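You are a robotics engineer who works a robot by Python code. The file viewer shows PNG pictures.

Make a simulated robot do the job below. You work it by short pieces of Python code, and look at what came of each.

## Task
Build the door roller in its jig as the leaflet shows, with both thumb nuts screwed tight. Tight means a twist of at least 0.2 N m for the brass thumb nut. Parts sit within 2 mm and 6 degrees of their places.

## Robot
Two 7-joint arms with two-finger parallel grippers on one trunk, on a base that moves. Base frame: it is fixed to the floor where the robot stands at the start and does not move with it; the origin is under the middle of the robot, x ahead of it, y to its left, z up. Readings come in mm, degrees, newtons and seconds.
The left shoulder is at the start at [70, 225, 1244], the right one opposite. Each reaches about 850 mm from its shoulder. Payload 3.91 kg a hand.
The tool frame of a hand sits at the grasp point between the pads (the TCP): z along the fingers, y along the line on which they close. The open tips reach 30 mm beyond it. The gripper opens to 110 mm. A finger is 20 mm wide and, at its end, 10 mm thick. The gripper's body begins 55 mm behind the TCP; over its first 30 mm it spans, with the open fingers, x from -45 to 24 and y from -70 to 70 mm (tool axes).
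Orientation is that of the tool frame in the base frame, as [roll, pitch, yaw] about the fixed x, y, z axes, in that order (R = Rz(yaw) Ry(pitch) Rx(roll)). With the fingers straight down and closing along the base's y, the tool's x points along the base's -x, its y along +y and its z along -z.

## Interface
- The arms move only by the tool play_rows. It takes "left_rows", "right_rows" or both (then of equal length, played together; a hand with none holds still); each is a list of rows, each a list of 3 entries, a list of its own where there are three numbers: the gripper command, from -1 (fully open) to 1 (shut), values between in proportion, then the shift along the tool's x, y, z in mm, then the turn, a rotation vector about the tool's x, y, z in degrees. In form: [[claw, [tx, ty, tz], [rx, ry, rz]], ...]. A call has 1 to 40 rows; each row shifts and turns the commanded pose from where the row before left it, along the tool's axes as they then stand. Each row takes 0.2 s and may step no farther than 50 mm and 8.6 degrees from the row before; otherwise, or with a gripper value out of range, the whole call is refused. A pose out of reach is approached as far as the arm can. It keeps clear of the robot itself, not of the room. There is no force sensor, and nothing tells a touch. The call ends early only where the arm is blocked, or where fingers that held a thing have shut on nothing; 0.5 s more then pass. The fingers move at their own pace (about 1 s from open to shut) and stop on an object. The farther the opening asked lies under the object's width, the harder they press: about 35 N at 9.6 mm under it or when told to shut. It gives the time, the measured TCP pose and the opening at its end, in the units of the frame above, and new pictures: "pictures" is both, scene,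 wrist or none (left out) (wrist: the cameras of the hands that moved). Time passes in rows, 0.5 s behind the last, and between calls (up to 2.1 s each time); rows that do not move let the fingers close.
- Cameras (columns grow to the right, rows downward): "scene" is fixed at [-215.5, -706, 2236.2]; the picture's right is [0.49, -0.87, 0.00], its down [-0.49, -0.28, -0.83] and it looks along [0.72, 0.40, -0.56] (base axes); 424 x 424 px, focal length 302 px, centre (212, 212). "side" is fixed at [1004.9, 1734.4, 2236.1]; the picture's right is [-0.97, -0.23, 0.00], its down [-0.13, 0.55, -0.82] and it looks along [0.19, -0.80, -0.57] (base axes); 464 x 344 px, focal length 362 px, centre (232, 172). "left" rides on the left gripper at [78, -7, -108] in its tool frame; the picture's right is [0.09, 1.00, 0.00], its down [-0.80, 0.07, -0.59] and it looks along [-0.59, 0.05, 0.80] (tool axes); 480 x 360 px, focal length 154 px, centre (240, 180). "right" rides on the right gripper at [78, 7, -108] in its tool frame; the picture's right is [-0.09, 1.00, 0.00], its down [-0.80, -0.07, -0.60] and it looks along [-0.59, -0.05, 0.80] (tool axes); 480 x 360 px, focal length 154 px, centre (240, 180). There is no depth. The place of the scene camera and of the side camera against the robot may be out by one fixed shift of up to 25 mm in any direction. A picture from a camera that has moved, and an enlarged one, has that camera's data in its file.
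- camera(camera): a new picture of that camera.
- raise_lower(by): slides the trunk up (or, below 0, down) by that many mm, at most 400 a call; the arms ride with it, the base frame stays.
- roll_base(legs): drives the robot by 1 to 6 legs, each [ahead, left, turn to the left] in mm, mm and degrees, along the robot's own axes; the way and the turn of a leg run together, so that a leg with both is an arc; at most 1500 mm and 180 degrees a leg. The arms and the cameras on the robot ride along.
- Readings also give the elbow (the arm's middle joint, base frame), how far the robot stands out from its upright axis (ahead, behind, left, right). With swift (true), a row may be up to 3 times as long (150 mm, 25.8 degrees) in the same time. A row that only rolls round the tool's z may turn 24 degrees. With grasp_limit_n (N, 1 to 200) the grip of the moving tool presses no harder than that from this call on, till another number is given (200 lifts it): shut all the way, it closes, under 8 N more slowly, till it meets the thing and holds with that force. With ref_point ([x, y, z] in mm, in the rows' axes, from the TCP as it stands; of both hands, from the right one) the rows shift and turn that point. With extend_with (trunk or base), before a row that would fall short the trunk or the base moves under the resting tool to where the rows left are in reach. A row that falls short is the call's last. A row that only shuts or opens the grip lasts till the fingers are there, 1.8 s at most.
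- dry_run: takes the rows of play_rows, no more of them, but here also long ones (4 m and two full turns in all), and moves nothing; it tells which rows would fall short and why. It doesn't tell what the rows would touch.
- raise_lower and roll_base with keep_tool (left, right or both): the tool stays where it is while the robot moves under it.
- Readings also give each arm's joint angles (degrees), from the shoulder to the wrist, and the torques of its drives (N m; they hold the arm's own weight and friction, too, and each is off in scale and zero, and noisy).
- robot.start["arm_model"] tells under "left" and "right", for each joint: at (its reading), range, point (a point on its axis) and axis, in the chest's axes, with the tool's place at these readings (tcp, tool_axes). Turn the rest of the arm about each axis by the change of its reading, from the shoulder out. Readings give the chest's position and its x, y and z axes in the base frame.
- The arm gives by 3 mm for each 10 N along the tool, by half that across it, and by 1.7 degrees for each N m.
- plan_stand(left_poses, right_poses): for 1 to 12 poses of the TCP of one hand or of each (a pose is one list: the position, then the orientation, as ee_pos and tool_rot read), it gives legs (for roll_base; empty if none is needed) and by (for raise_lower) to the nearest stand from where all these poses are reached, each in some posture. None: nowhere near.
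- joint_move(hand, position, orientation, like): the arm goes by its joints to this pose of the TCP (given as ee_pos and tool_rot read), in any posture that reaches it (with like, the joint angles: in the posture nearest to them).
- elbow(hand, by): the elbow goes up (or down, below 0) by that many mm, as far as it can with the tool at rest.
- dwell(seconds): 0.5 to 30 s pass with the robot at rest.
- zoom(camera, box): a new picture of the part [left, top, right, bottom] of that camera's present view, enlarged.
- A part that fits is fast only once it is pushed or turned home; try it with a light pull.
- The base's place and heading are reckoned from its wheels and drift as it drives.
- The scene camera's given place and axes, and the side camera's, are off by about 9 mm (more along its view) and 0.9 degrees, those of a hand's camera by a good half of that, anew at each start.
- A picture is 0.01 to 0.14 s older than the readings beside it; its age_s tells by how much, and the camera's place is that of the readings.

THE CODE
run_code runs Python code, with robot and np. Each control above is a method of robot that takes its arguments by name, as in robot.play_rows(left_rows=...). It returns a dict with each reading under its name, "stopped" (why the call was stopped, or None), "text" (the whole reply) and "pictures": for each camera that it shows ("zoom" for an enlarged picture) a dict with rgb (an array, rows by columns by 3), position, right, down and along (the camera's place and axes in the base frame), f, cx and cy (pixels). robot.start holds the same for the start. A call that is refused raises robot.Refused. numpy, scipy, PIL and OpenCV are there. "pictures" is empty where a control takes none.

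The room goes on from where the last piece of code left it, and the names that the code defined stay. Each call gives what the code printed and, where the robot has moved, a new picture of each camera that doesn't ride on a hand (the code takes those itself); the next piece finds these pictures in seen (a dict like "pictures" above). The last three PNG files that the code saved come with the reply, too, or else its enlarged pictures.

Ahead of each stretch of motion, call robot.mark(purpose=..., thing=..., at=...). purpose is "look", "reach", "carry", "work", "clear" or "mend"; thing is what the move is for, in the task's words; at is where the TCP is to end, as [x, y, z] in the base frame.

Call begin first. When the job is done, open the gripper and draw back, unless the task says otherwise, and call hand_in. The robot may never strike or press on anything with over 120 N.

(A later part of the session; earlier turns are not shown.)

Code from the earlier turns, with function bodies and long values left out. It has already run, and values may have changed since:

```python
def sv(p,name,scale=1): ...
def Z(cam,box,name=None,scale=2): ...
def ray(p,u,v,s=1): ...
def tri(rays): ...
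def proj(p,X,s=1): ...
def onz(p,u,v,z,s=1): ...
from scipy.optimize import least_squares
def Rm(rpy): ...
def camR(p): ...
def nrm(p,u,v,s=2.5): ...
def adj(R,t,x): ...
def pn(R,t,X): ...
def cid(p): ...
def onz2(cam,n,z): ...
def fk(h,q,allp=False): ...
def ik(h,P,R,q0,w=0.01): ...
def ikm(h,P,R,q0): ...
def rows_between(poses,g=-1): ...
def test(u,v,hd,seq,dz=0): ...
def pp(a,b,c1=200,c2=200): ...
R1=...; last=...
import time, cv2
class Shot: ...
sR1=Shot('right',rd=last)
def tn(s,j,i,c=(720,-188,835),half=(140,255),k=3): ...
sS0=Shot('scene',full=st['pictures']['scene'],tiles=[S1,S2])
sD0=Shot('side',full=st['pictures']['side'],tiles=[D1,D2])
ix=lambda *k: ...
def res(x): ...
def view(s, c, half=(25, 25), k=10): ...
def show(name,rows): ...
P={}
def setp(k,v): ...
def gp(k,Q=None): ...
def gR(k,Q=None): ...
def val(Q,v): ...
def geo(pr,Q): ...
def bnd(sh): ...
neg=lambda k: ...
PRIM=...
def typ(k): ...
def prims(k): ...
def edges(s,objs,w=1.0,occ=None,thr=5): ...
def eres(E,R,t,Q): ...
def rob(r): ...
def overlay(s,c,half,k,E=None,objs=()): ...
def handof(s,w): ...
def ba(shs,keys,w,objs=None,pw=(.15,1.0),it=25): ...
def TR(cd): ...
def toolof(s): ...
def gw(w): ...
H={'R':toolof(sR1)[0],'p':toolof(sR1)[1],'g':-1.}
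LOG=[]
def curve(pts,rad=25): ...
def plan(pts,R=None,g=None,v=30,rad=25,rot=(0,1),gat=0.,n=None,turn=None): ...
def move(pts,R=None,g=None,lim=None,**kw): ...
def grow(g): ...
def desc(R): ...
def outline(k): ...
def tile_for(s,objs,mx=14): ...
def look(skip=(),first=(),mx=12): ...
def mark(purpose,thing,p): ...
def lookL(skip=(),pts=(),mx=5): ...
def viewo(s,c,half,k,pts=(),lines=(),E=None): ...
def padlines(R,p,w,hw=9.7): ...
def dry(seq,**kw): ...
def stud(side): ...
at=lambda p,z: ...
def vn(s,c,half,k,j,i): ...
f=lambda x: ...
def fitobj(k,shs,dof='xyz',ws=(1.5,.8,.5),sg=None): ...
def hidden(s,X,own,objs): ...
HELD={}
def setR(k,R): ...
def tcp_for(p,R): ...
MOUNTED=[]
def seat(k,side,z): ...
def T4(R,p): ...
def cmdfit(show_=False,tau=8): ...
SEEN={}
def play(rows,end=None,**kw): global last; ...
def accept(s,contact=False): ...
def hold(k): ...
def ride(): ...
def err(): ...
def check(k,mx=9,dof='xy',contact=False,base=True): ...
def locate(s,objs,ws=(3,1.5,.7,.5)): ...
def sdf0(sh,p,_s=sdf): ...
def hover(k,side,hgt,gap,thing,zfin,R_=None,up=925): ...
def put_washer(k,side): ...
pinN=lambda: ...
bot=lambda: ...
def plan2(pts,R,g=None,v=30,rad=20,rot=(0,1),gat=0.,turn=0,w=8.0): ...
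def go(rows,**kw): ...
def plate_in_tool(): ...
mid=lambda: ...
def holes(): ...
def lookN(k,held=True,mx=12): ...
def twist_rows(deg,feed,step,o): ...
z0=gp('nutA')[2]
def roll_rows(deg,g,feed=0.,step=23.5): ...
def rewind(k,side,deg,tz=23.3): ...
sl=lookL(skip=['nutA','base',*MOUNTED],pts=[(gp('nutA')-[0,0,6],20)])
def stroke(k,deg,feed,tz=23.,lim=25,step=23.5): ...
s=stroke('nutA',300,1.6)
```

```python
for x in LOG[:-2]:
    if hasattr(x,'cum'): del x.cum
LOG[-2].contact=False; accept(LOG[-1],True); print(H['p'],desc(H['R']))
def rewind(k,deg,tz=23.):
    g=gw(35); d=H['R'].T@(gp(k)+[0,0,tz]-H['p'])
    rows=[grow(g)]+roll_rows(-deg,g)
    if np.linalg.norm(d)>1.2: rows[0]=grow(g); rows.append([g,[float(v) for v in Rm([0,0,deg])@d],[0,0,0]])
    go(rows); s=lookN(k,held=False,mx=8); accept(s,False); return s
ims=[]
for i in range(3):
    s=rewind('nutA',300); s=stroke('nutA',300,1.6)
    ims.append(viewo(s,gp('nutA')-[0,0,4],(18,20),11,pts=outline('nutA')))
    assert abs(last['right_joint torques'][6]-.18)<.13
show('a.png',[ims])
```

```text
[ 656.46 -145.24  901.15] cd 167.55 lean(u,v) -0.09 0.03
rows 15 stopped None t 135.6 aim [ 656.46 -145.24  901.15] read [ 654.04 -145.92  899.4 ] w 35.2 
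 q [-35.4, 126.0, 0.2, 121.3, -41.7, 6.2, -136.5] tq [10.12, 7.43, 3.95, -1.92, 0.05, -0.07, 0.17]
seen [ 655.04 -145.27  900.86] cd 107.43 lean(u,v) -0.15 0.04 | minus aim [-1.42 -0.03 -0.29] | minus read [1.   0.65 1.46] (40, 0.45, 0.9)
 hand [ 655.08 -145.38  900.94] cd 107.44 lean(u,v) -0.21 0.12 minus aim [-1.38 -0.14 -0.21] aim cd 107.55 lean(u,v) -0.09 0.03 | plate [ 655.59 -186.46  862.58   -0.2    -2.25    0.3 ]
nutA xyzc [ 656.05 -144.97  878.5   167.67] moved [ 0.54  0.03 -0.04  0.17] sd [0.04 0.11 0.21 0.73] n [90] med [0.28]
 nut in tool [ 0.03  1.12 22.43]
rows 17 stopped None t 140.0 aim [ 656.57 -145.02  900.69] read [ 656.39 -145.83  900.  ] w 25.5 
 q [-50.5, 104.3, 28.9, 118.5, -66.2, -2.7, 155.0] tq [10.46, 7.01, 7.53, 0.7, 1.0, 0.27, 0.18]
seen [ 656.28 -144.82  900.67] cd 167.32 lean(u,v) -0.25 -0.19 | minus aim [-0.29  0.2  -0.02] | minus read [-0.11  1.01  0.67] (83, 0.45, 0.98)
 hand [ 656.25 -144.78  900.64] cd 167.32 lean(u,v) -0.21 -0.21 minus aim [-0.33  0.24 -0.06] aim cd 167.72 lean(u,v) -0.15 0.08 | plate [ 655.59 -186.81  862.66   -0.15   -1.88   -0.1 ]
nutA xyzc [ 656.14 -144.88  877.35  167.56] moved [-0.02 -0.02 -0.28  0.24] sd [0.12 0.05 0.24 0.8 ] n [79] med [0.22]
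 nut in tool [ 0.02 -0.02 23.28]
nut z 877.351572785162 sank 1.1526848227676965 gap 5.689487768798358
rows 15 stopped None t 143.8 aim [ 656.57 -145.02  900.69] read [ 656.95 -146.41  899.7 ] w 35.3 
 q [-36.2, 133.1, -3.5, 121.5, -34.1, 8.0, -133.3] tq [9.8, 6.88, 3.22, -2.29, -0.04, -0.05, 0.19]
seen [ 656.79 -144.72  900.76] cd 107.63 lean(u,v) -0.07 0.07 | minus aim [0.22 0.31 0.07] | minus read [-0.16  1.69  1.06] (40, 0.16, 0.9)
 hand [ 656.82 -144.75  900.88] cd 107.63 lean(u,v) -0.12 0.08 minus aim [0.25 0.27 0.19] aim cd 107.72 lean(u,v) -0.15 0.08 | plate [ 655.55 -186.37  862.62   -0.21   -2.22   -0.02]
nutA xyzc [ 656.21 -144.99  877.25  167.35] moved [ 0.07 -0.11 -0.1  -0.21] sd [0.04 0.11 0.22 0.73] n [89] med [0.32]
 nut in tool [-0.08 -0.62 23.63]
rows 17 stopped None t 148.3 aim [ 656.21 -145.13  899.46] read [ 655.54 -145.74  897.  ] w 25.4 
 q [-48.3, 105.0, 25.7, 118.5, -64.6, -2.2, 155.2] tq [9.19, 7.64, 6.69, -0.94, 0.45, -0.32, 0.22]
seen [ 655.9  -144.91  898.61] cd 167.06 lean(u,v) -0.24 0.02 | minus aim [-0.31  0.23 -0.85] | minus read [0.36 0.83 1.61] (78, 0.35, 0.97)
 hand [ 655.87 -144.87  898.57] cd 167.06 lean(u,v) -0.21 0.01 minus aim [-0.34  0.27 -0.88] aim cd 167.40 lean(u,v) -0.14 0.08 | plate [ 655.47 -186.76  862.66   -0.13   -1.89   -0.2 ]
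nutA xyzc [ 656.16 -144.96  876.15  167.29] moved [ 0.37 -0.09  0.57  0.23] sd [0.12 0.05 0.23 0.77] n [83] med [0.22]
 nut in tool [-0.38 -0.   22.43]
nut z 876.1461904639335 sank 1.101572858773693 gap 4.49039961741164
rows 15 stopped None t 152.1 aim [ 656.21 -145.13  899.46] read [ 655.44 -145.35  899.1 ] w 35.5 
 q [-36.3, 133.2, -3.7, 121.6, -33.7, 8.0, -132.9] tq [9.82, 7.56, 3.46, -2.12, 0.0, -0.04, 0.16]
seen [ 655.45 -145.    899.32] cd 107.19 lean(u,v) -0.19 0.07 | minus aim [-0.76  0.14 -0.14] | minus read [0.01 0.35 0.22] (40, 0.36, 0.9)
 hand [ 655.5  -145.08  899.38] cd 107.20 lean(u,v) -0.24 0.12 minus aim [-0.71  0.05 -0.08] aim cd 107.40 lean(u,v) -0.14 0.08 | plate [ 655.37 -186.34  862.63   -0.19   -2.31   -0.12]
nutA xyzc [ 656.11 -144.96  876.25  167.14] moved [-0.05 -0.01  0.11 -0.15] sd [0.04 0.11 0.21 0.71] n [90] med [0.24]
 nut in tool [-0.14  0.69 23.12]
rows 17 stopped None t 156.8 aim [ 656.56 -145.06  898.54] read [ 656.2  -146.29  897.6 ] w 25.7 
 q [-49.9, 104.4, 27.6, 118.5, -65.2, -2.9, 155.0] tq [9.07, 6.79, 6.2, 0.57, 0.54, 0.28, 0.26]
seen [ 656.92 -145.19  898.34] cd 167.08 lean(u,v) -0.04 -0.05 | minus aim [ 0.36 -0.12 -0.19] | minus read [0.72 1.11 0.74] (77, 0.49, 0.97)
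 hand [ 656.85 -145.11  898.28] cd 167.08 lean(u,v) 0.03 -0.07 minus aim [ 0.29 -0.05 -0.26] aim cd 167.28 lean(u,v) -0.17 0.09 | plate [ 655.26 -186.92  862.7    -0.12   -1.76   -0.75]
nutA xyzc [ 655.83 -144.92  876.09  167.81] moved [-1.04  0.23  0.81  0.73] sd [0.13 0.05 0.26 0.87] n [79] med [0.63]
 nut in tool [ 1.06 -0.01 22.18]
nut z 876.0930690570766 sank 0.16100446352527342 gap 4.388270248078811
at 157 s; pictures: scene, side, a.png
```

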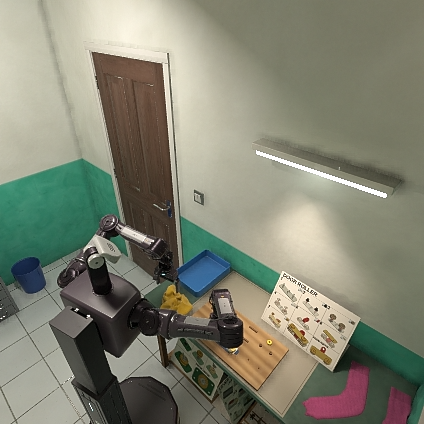

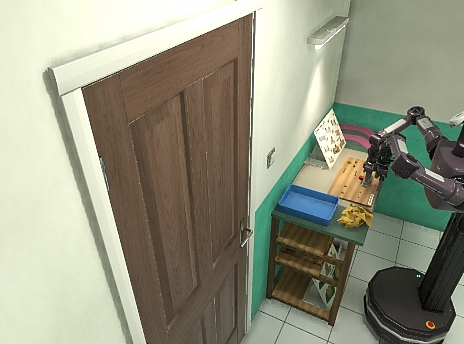

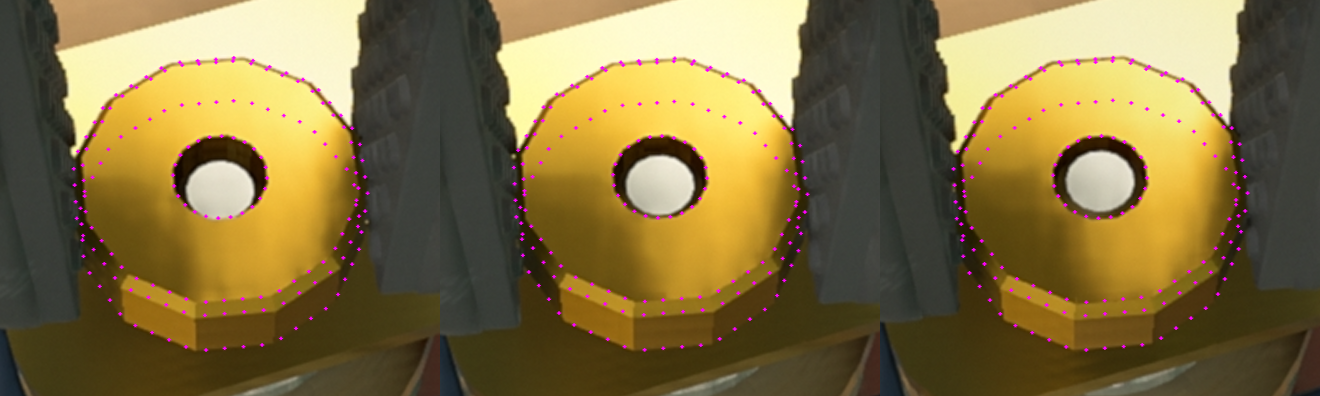

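```python
def survey(s,k):
    sl=lookL(skip=[k,'base',*MOUNTED],pts=[(gp('pl')+[7,35,-10],36),(gp('pl')+[7,-35,-10],36),(gp('red')+[45,0,-5],20)])
    tile_for(s,['base','red','pl'],6)
    fitobj('base',[s,sl],'xyzabc'); fitobj('pl',[s,sl],'xyzabc'); fitobj('red',[s,sl],'xyzabc',sg=dict(a=.5))
    show('a.png',[[viewo(x,gp('base')+[5,0,15],(50,75),8,pts=np.vstack([outline(a) for a in('pl','base',k)]))] for x in(s,sl)]); return sl
sl=survey(s,'nutA')
```

```text
left cam [ 511.27  118.28 1196.17] (94, 0.2, 1.0)
base xyzabc [ 663.44 -186.66  839.41    0.48   -1.59   -0.43] moved [-0.39  0.37  1.01  0.48 -1.59 -0.75] sd [0.09 0.17 0.19 0.16 0.14 0.09] n [61, 31] med [0.55, 0.85]
pl xyzabc [ 654.96 -186.57  863.33    0.09   -1.45   -0.65] moved [-0.3   0.35  0.63  0.2   0.31  0.1 ] sd [0.08 0.13 0.18 0.05 0.18 0.05] n [72, 42] med [0.27, 0.4]
red xyzabc [ 654.57 -186.76  859.24    0.05   -3.3     0.45] moved [0. 0. 0. 0. 0. 0.] sd [3.  3.  3.  0.5 3.  3. ] n [0, 0] med [None, None]
at 157 s; pictures: a.png
```

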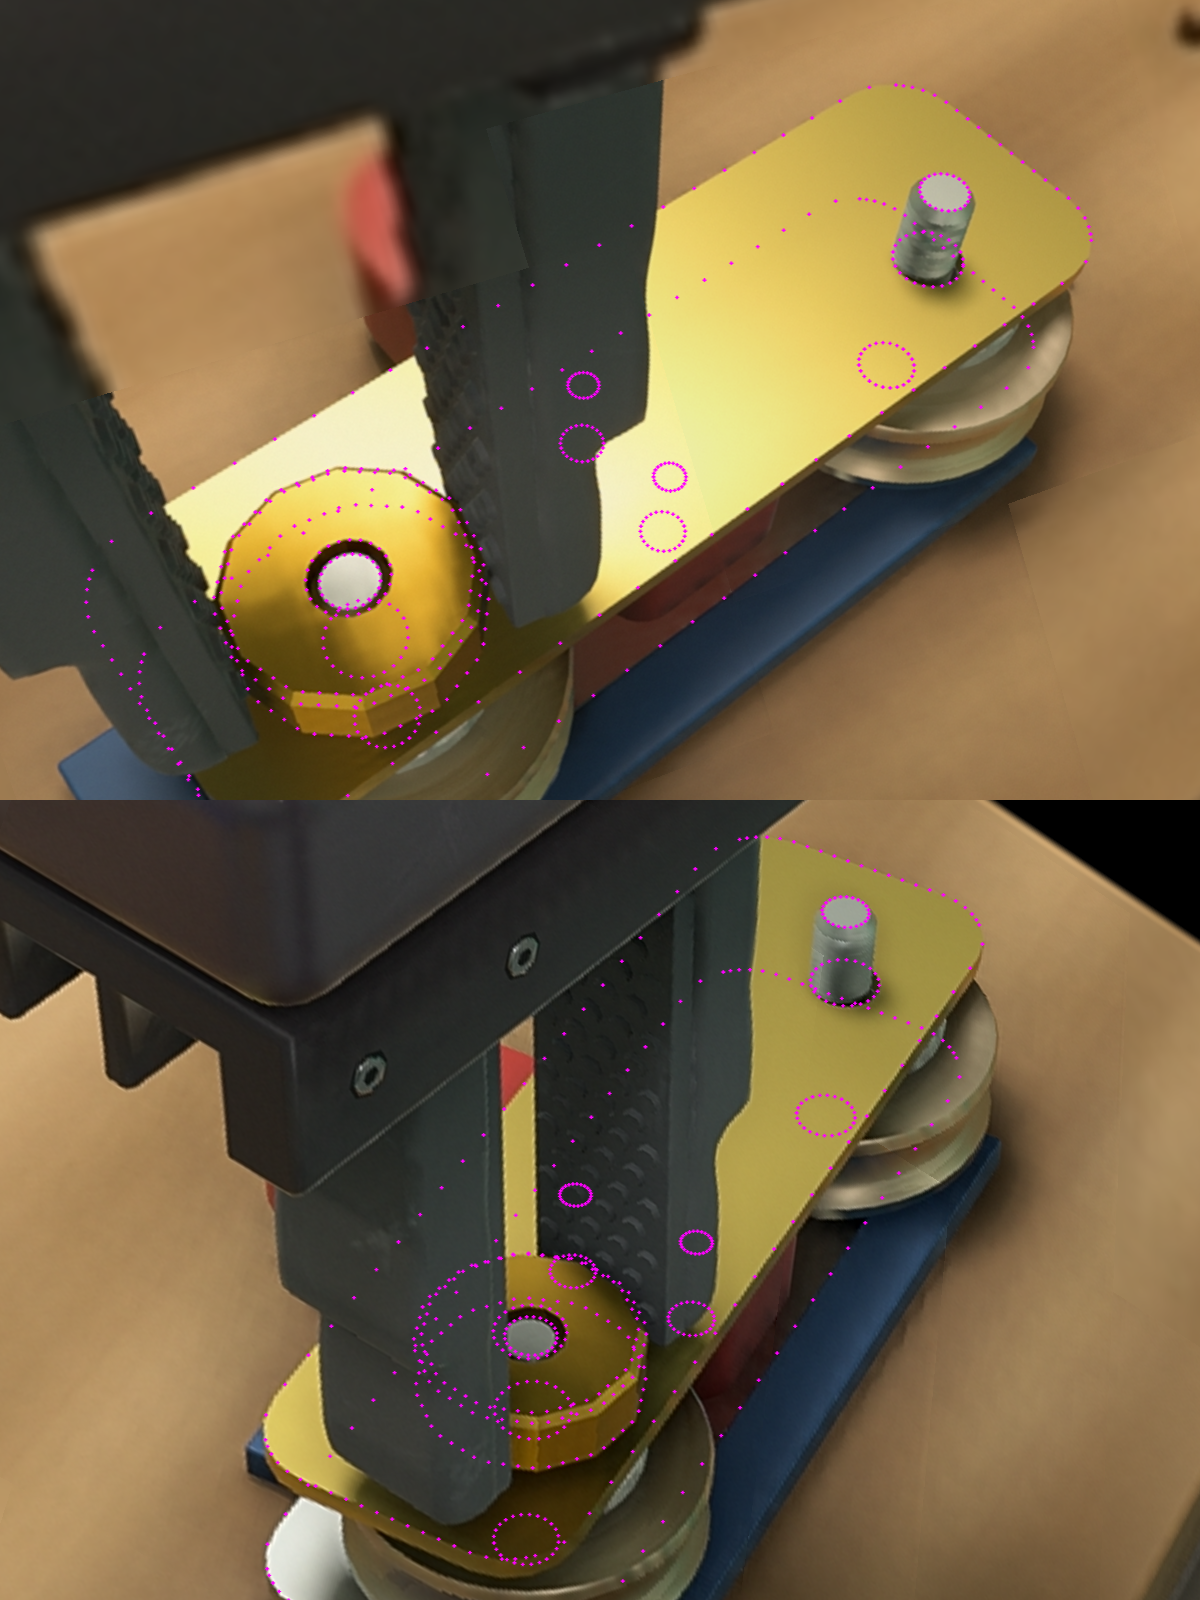

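```python
def flat(): 
    P.update({'base.z':838.4,'base.a':0.,'base.b':0.,'pl.z':862.55,'pl.a':0.,'pl.b':-2.1})
def rewind(k,deg,tz=23.,down=0.):
    g=gw(35); d=H['R'].T@(gp(k)+[0,0,tz]-H['p'])-[0,0,down]
    rows=([[1.,[0,0,down],[0,0,0]]] if down else [])+[grow(g)]+roll_rows(-deg,g)
    if np.linalg.norm(d)>1.5: rows.append([g,[float(v) for v in Rm([0,0,deg])@d],[0,0,0]])
    go(rows); s=lookN(k,held=False,mx=8); accept(s,False); return s
PRIM['tip']=[((0,0,0),('c','st_r'),'all')]
def proud(s,k):
    best=None
    for dz in np.arange(-3,4.1,1.):
        setp('tip',gp(k)+gR(k)@[0,0,dz]); E=edges(s,['tip'],.5,occ=['tip'])
        if not E: continue
        def f(x):
            Q=dict(P); Q['tip.x'],Q['tip.y'],Q['tip.z']=gp(k)+gR(k)@[0,0,x[0]]; return rob(eres(E,s.R,s.t,Q))
        q=least_squares(f,[dz]); sc=(np.abs(q.fun)<1.2).sum()-.1*q.cost
        if best is None or sc>best[0]: best=(sc,q.x[0])
    print(' stud stands above nut by',round(best[1],2),'score',round(best[0],1)); return best[1]
proud(s,'nutA')
P['nutA.z']=875.15; P['nutA.x']=656.4; flat(); P['pl.x']=655.5
ims=[]
for i in range(2):
    s=rewind('nutA',300,down=1. if i==0 else 0.); proud(s,'nutA'); s=stroke('nutA',300,3.6); proud(s,'nutA')
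    ims.append(viewo(s,gp('nutA')-[0,0,4],(18,20),11,pts=outline('nutA')))
    assert abs(last['right_joint torques'][6]-.18)<.15
show('a.png',[ims])
```

```text
stud stands above nut by -0.78 score 23.1
rows 16 stopped None t 160.9 aim [ 656.56 -145.06  897.54] read [ 656.68 -145.34  896.6 ] w 35.6 
 q [-36.6, 132.5, -3.0, 121.3, -34.5, 7.6, -133.5] tq [9.73, 7.78, 3.77, -2.02, -0.01, -0.09, 0.2]
seen [ 656.54 -144.77  897.74] cd 107.50 lean(u,v) -0.08 0.07 | minus aim [-0.01  0.29  0.2 ] | minus read [-0.14  0.57  1.14] (40, 0.29, 0.88)
 hand [ 656.57 -144.77  897.88] cd 107.51 lean(u,v) -0.12 0.06 minus aim [0.02 0.29 0.34] aim cd 107.28 lean(u,v) -0.17 0.09 | plate [ 655.32 -186.38  862.53   -0.03   -2.38   -0.65]
nutA xyzc [ 656.08 -144.97  875.87  166.98] moved [-0.32 -0.05  0.72 -0.83] sd [0.04 0.12 0.23 0.78] n [89] med [0.49]
 nut in tool [-0.07 -0.49 22.01]
 stud stands above nut by -0.72 score 23.6
rows 17 stopped None t 165.3 aim [ 656.2  -145.16  896.61] read [ 656.42 -145.93  895.2 ] w 25.6 
 q [-48.7, 104.6, 26.4, 118.7, -65.0, -2.7, 155.5] tq [8.63, 7.51, 6.31, 0.08, 0.53, 0.12, 0.35]
seen [ 656.25 -145.06  896.66] cd 166.80 lean(u,v) -0.04 -0.06 | minus aim [0.05 0.1  0.05] | minus read [-0.17  0.87  1.46] (75, 0.52, 0.99)
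 hand [ 656.19 -144.99  896.6 ] cd 166.80 lean(u,v) 0.03 -0.08 minus aim [-0.    0.17 -0.01] aim cd 166.81 lean(u,v) -0.16 0.08 | plate [ 655.27 -186.98  862.67   -0.11   -1.74   -0.8 ]
nutA xyzc [ 655.93 -144.96  875.88  166.91] moved [-0.27  0.06  2.28  0.11] sd [0.13 0.05 0.26 0.92] n [83] med [0.6]
 nut in tool [ 0.28 -0.01 20.72]
nut z 875.8827016162984 sank -0.015960641969400058 gap 4.211618060760998
 stud stands above nut by -0.76 score 22.1
Traceback (most recent call last):
  File "code63", line 25, in <module>
    assert abs(last['right_joint torques'][6]-.18)<.15
           ^^^^^^^^^^^^^^^^^^^^^^^^^^^^^^^^^^^^^^^^^^^
AssertionError
at 165 s; pictures: scene, side, 1003_zoom.png, 1004_zoom.png, 1005_zoom.png
```

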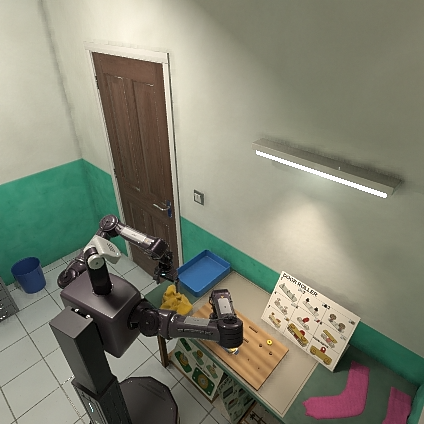

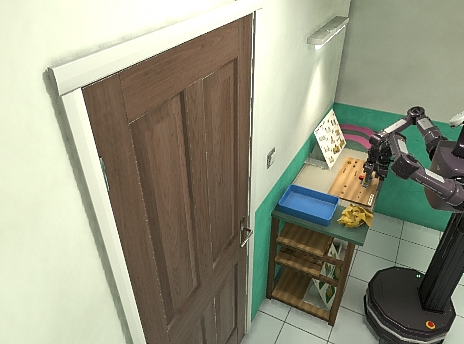

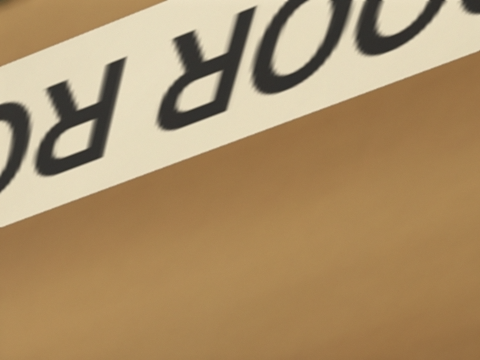

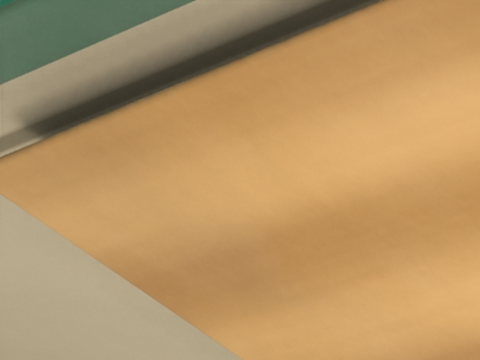

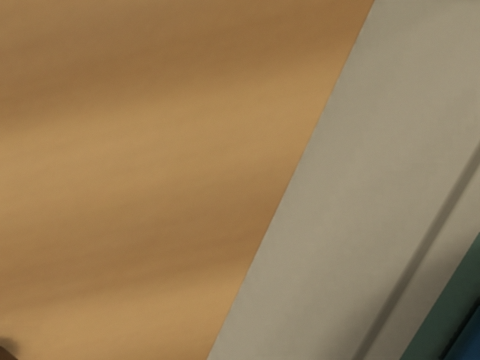

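```python
ends=[x for x in LOG[-14:] if abs((np.degrees(np.arctan2(toolof(x)[0][1,0],toolof(x)[0][0,0]))%360)-167)<5]
keep=dict(P); ims=[];ims2=[]
for x in ends:
    Rt,pt=toolof(x); setp('nutA',pt+Rt@[0.3,0,22]); fitobj('nutA',[x],'xyzc')
    im=x.top(gp('nutA'),15,16); ims.append(im)
    g=im.astype(np.float32).mean(2); h=cv2.GaussianBlur(g,(0,0),2.5)-cv2.GaussianBlur(g,(0,0),9); ims2.append(np.repeat(np.clip(128+h*35,0,255).astype(np.uint8)[...,None],3,2))
P.update(keep)
show('a.png',[ims[:3],ims[3:]]); show('b.png',[ims2[:3],ims2[3:]])
sD=Shot('side'); sD.R,sD.t=sD0.R.copy(),sD0.t.copy(); sD.grab(gp('base')+[0,0,20],60); sD.grab(gp('nutB'),30)
sl=lookL(skip=['nutA','base',*MOUNTED],pts=[(gp('nutA')-[0,0,6],22)])
show('c.png',[[view(sD,gp('nutA')-[0,0,10],30,8),view(sD,gp('nutB')-[0,0,6],20,12),view(sl,gp('nutA')-[0,0,10],24,10)],[view(x,gp('nutB')-[0,0,6],20,12) for x in LOG if np.linalg.norm(toolof(x)[1]-[778,-98,880])<12]+[view(LOG[1],gp('nutB')-[0,0,6],20,12)]])
```

```text
nutA xyzc [ 656.19 -145.07  879.    168.06] moved [-0.86  0.17  0.99  1.15] sd [0.12 0.05 0.23 0.76] n [81] med [0.26]
nutA xyzc [ 655.48 -144.99  878.62  167.61] moved [ 0.01  0.01 -0.47 -0.45] sd [0.12 0.05 0.24 0.76] n [82] med [0.27]
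nutA xyzc [ 656.18 -144.9   877.25  167.63] moved [ 0.31 -0.1  -1.39  0.02] sd [0.12 0.05 0.24 0.78] n [79] med [0.23]
nutA xyzc [ 656.18 -144.96  876.08  167.38] moved [ 0.69 -0.17 -0.5  -0.26] sd [0.12 0.05 0.23 0.76] n [83] med [0.2]
nutA xyzc [ 655.78 -144.9   876.18  167.76] moved [-0.79  0.17 -0.1   0.38] sd [0.14 0.06 0.27 0.84] n [79] med [0.66]
nutA xyzc [ 655.82 -144.93  876.11  167.1 ] moved [-0.09  0.02  1.5  -0.66] sd [0.14 0.05 0.27 0.87] n [83] med [0.78]
left cam [ 511.17  118.31 1196.37] (93, 0.18, 1.0)
at 165 s; pictures: a.png, b.png, c.png
```

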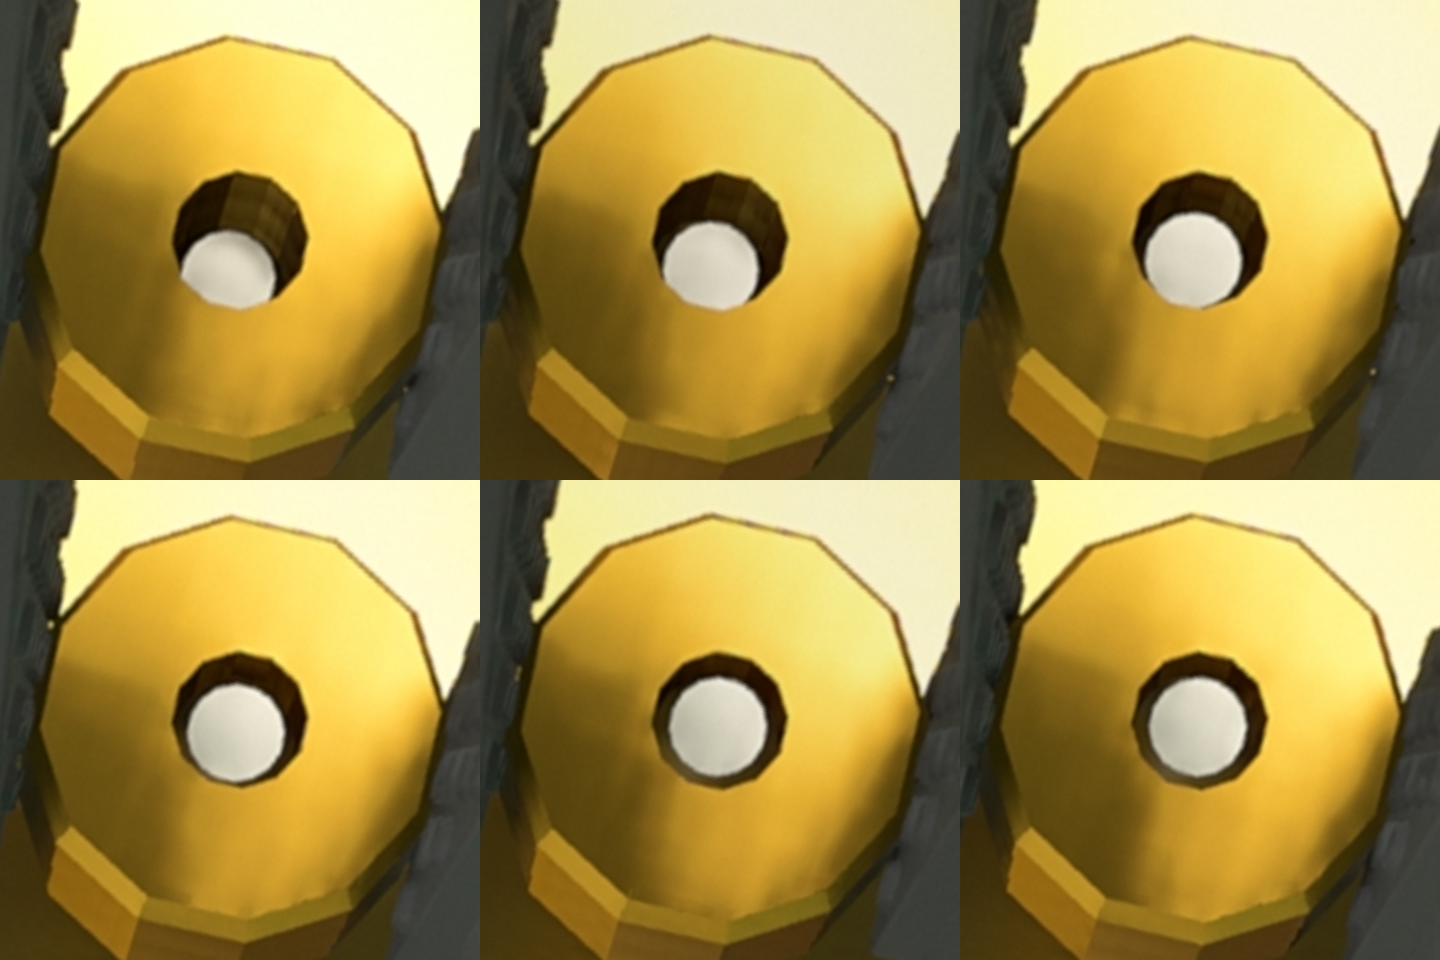

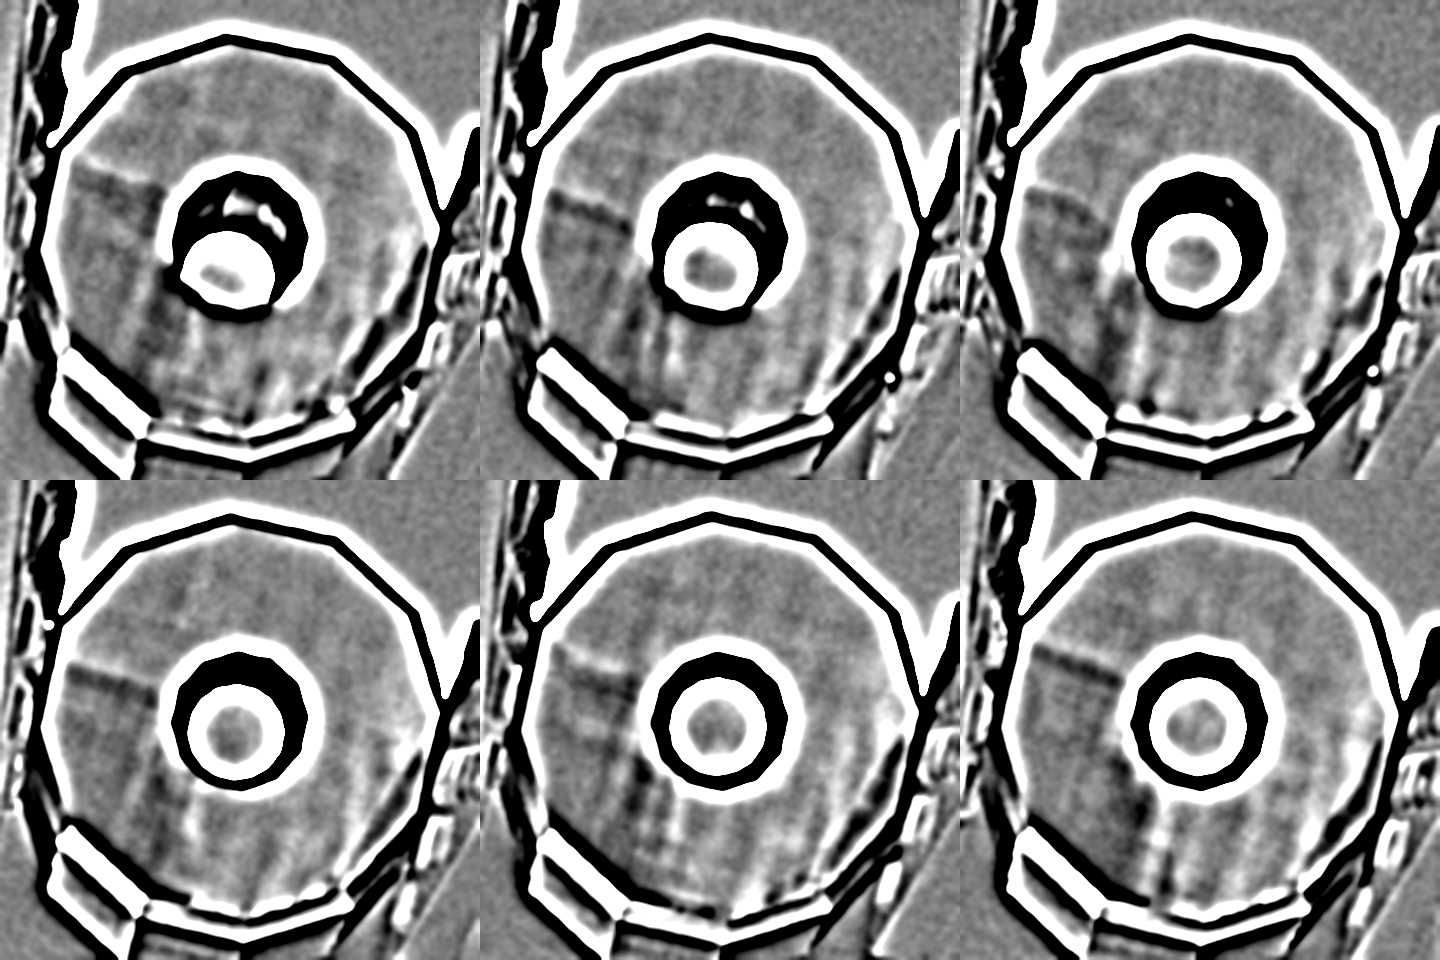

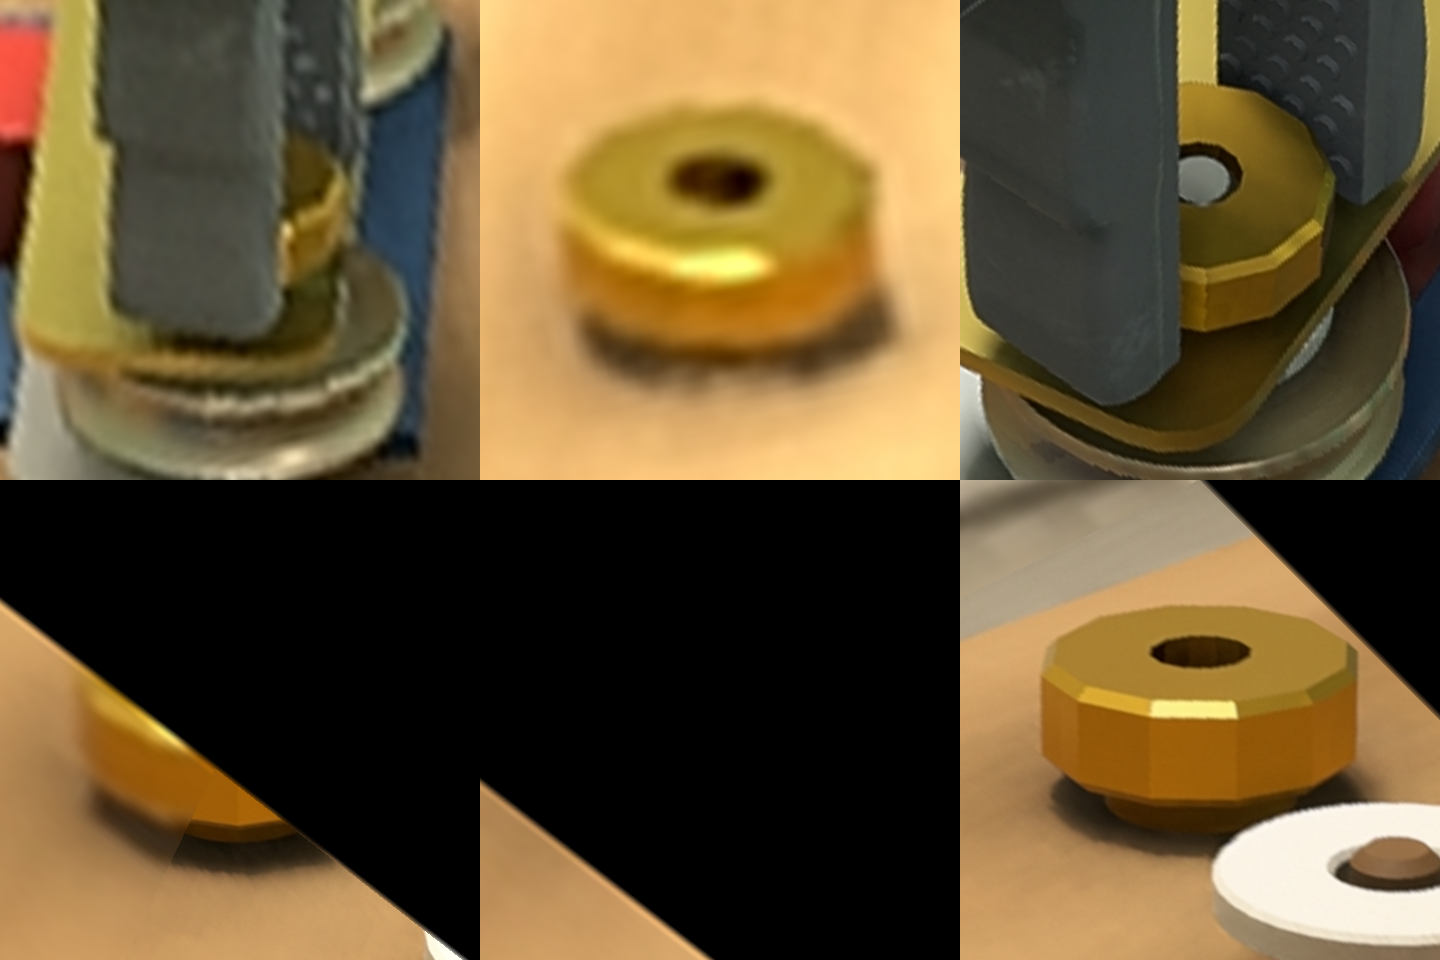

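```python
P.update({'base.z':839.3,'base.a':0.2,'base.b':-1.6,'pl.z':863.3,'pl.b':-1.5,'pl.x':655.0,'nutA.b':-1.6})
fitobj('nutA',[s],'xyzc')
def tq7(n=1): return last['right_joint torques'][6]-.18
mark('work','tighten the left thumb nut',H['p'])
play([[1.,[0,0,0],[0,0,2.5]]]*2); print('twist',tq7())
s=lookN('nutA',held=False,mx=8); proud(s,'nutA')
show('a.png',[[viewo(s,gp('nutA')-[0,0,4],(20,30),14,pts=outline('nutA'))]])
```

```text
nutA xyzc [ 656.02 -145.01  875.62  166.99] moved [ 0.09 -0.05 -0.26  0.07] sd [0.12 0.05 0.23 0.75] n [83] med [0.21]
rows 2 stopped None t 166.2 aim [ 656.2  -145.16  896.61] read [ 656.95 -146.    895.2 ] w 25.6 
 q [-48.9, 104.6, 26.7, 118.6, -65.1, -2.7, 160.1] tq [8.81, 6.36, 5.44, 0.72, -0.03, 0.25, 0.44]
twist 0.26
seen [ 656.75 -145.17  896.64] cd 162.14 lean(u,v) -0.09 -0.08 | minus aim [ 0.56 -0.01  0.02] | minus read [-0.2   0.83  1.44] (77, 0.48, 0.92)
 hand [ 656.75 -145.18  896.65] cd 162.14 lean(u,v) -0.08 -0.08 minus aim [ 0.55 -0.02  0.03] aim cd 161.81 lean(u,v) -0.16 0.08 | plate [ 655.01 -186.51  863.29   -0.07   -1.36   -0.79]
nutA xyzc [ 656.   -145.02  875.68  166.48] moved [-0.02 -0.01  0.07 -0.51] sd [0.11 0.06 0.23 0.77] n [80] med [0.21]
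 nut in tool [ 0.74 -0.04 20.96]
 stud stands above nut by -0.66 score 22.1
at 166 s; pictures: scene, side, a.png
```

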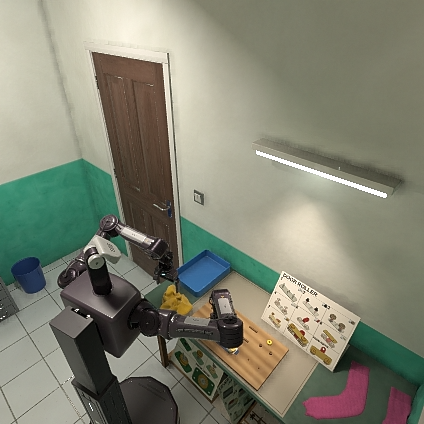

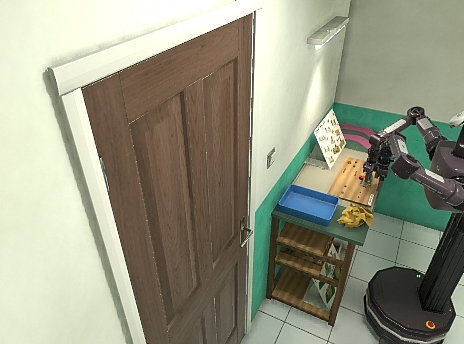

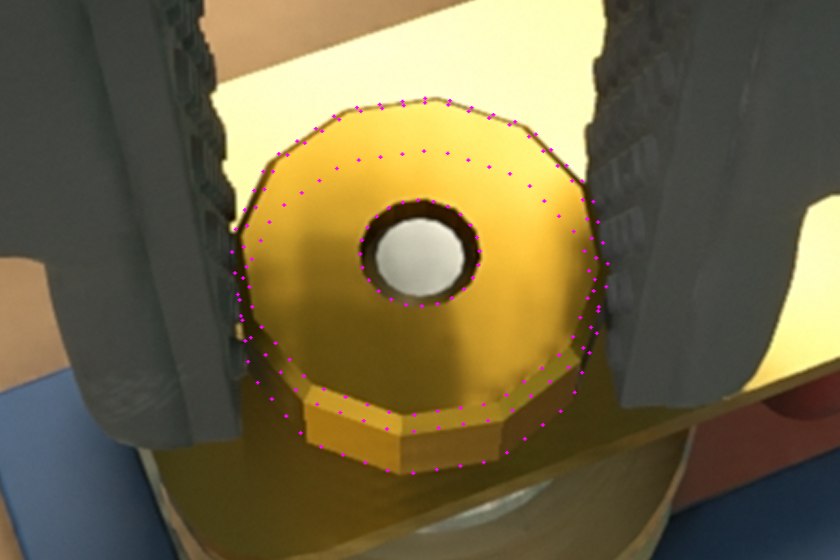

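```python
play([grow(1),grow(1)]+[[1.,[0,0,0],[0,0,2.]]]*3,grasp_limit_n=200); print('twist',tq7())
s=lookN('nutA',held=False,mx=8); proud(s,'nutA')
show('a.png',[[viewo(s,gp('nutA')-[0,0,4],(20,30),12,pts=outline('nutA'))]])
```

```text
rows 5 stopped None t 167.5 aim [ 656.2  -145.16  896.61] read [ 656.51 -145.9   895.2 ] w 25.3 
 q [-49.0, 104.4, 26.9, 118.7, -65.3, -2.8, 165.9] tq [7.88, 6.8, 5.98, 0.23, 0.26, 0.3, 0.52]
twist 0.34
seen [ 656.35 -145.08  896.61] cd 156.37 lean(u,v) -0.08 -0.03 | minus aim [ 0.15  0.08 -0.  ] | minus read [-0.17  0.82  1.41] (79, 0.44, 0.89)
 hand [ 656.34 -145.07  896.61] cd 156.37 lean(u,v) -0.07 -0.03 minus aim [ 0.14  0.09 -0.  ] aim cd 155.81 lean(u,v) -0.16 0.08 | plate [ 655.03 -186.5   863.26   -0.02   -1.43   -0.75]
nutA xyzc [ 656.01 -144.99  875.68  162.74] moved [ 0.01  0.03 -0.01 -3.74] sd [0.11 0.07 0.23 0.78] n [79] med [0.21]
 nut in tool [ 0.31 -0.04 20.93]
 stud stands above nut by -0.67 score 23.4
at 167 s; pictures: scene, side, a.png
```

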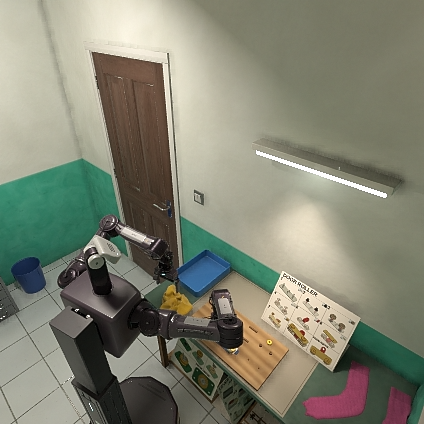

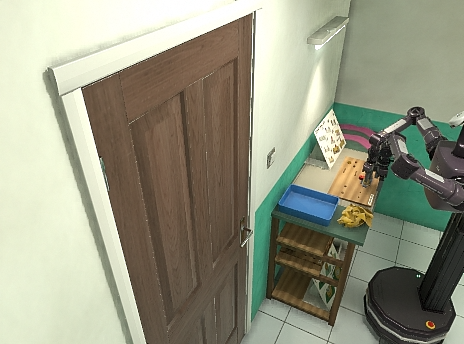

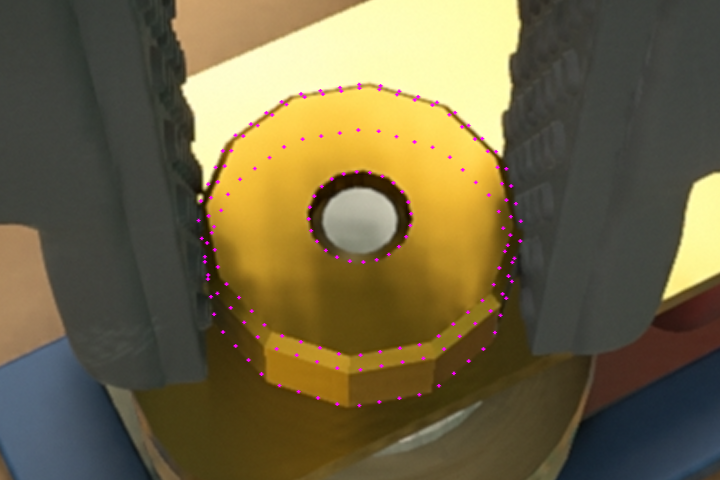

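```python
print('leaflet foot',sR1.onz(nrm(R1,118,340,2),815),sR1.onz(nrm(R1,414,386,2),815))
MOUNTED.append('nutA')
mark('clear','left thumb nut',at(H['p'],920)); play([grow(gw(40))])
cdB=300+P['nutB.c']; R_=TR(cdB); tg=at(gp('nutB'),869.0)
mark('reach','second thumb nut',tg)
go(plan2([at(H['p'],930),at(tg,926),at(tg,884)],R_,rot=(.08,.9),turn=cdB-156,rad=18))
PRIM['board']=[((0,0,0),('r','bd_hx','bd_hy',0),'all')]
s=look(skip=['base',*MOUNTED],first=['nutB']); accept(s)
sl=lookL(skip=['base',*MOUNTED],pts=[(gp('pl')+[7,35,-10],38),(gp('pl')+[7,-35,-10],38),(gp('red')+[45,0,-5],20)])
sS=Shot('scene'); sS.R,sS.t=sS0.R.copy(),sS0.t.copy(); sS.grab(gp('base')+[0,0,20],80); sS.hands=s.hands; locate(sS,['jig','barN','barF','lab','pegA','pegB'],ws=(1.5,1)); print(sS.q)
sD=Shot('side'); sD.R,sD.t=sD0.R.copy(),sD0.t.copy(); sD.grab(gp('base')+[0,0,20],80); sD.hands=s.hands; locate(sD,['jig','barN','barF','lab','pegA','pegB'],ws=(1.5,1)); print(sD.q)
for k in('base','pl','red','nutA'): fitobj(k,[sl,sD],'xyzabc',sg=dict(x=.5,y=.4,z=.5,a=.4,b=1,c=1))
print(stud('R'))
show('a.png',[[viewo(sl,gp('base')+[10,0,20],(55,55),8,pts=np.vstack([outline(k) for k in('pl','base','red')]))],[view(x,gp('base')+[10,0,20],(55,65),5) for x in(sS,sD)]])
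```

```text
leaflet foot [ 914.35 -658.86  815.  ] [ 926.43 -230.06  815.  ]
rows 1 stopped None t 168.2 aim [ 656.2  -145.16  896.61] read [ 656.49 -145.39  894.9 ] w 40.6 
 q [-49.2, 104.6, 27.0, 118.5, -65.1, -2.5, 166.3] tq [9.02, 6.71, 5.91, -0.37, -0.15, -0.15, 0.24]
rows 24 stopped None t 173.3 aim [ 813.83 -347.13  884.  ] read [ 813.56 -349.54  884.6 ] w 40.6 
 q [-63.3, 122.9, 13.0, 64.8, -42.5, 33.3, -10.6] tq [13.84, 6.61, 3.26, -5.0, -0.03, -0.29, 0.18]
seen [ 814.15 -346.83  885.53] cd 308.31 lean(u,v) -0.04 0.09 | minus aim [0.32 0.3  1.53] | minus read [0.59 2.72 0.93] (121, 0.8, 0.72)
left cam [ 510.96  118.41 1195.6 ] (264, 0.28, 0.89)
(132, 0.19, 0.92)
(173, 0.3, 0.98)
base xyzabc [ 663.53 -186.95  839.03    0.15   -1.61   -0.64] moved [ 0.09 -0.29 -0.27 -0.05 -0.01 -0.2 ] sd [0.12 0.21 0.21 0.09 0.19 0.08] n [80, 62] med [0.4, 1.12]
pl xyzabc [ 655.07 -186.79  862.9     0.06   -1.72   -0.74] moved [ 0.04 -0.3  -0.36  0.09 -0.29  0.01] sd [0.1  0.19 0.22 0.06 0.19 0.07] n [102, 86] med [0.21, 0.6]
red xyzabc [ 654.23 -186.99  859.02    0.01   -2.77   -0.27] moved [-0.34 -0.23 -0.22 -0.04  0.53 -0.73] sd [0.16 0.31 0.31 0.24 0.38 0.44] n [61, 62] med [0.3, 0.5]
nutA xyzabc [ 655.85 -144.72  875.77   -0.09   -1.85  162.74] moved [-0.16  0.27  0.1  -0.01 -0.25 -0.01] sd [0.09 0.17 0.2  0.25 0.41 0.71] n [96, 95] med [0.24, 0.72]
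[ 655.02 -228.96  874.58]
at 173 s; pictures: scene, side, a.png
```

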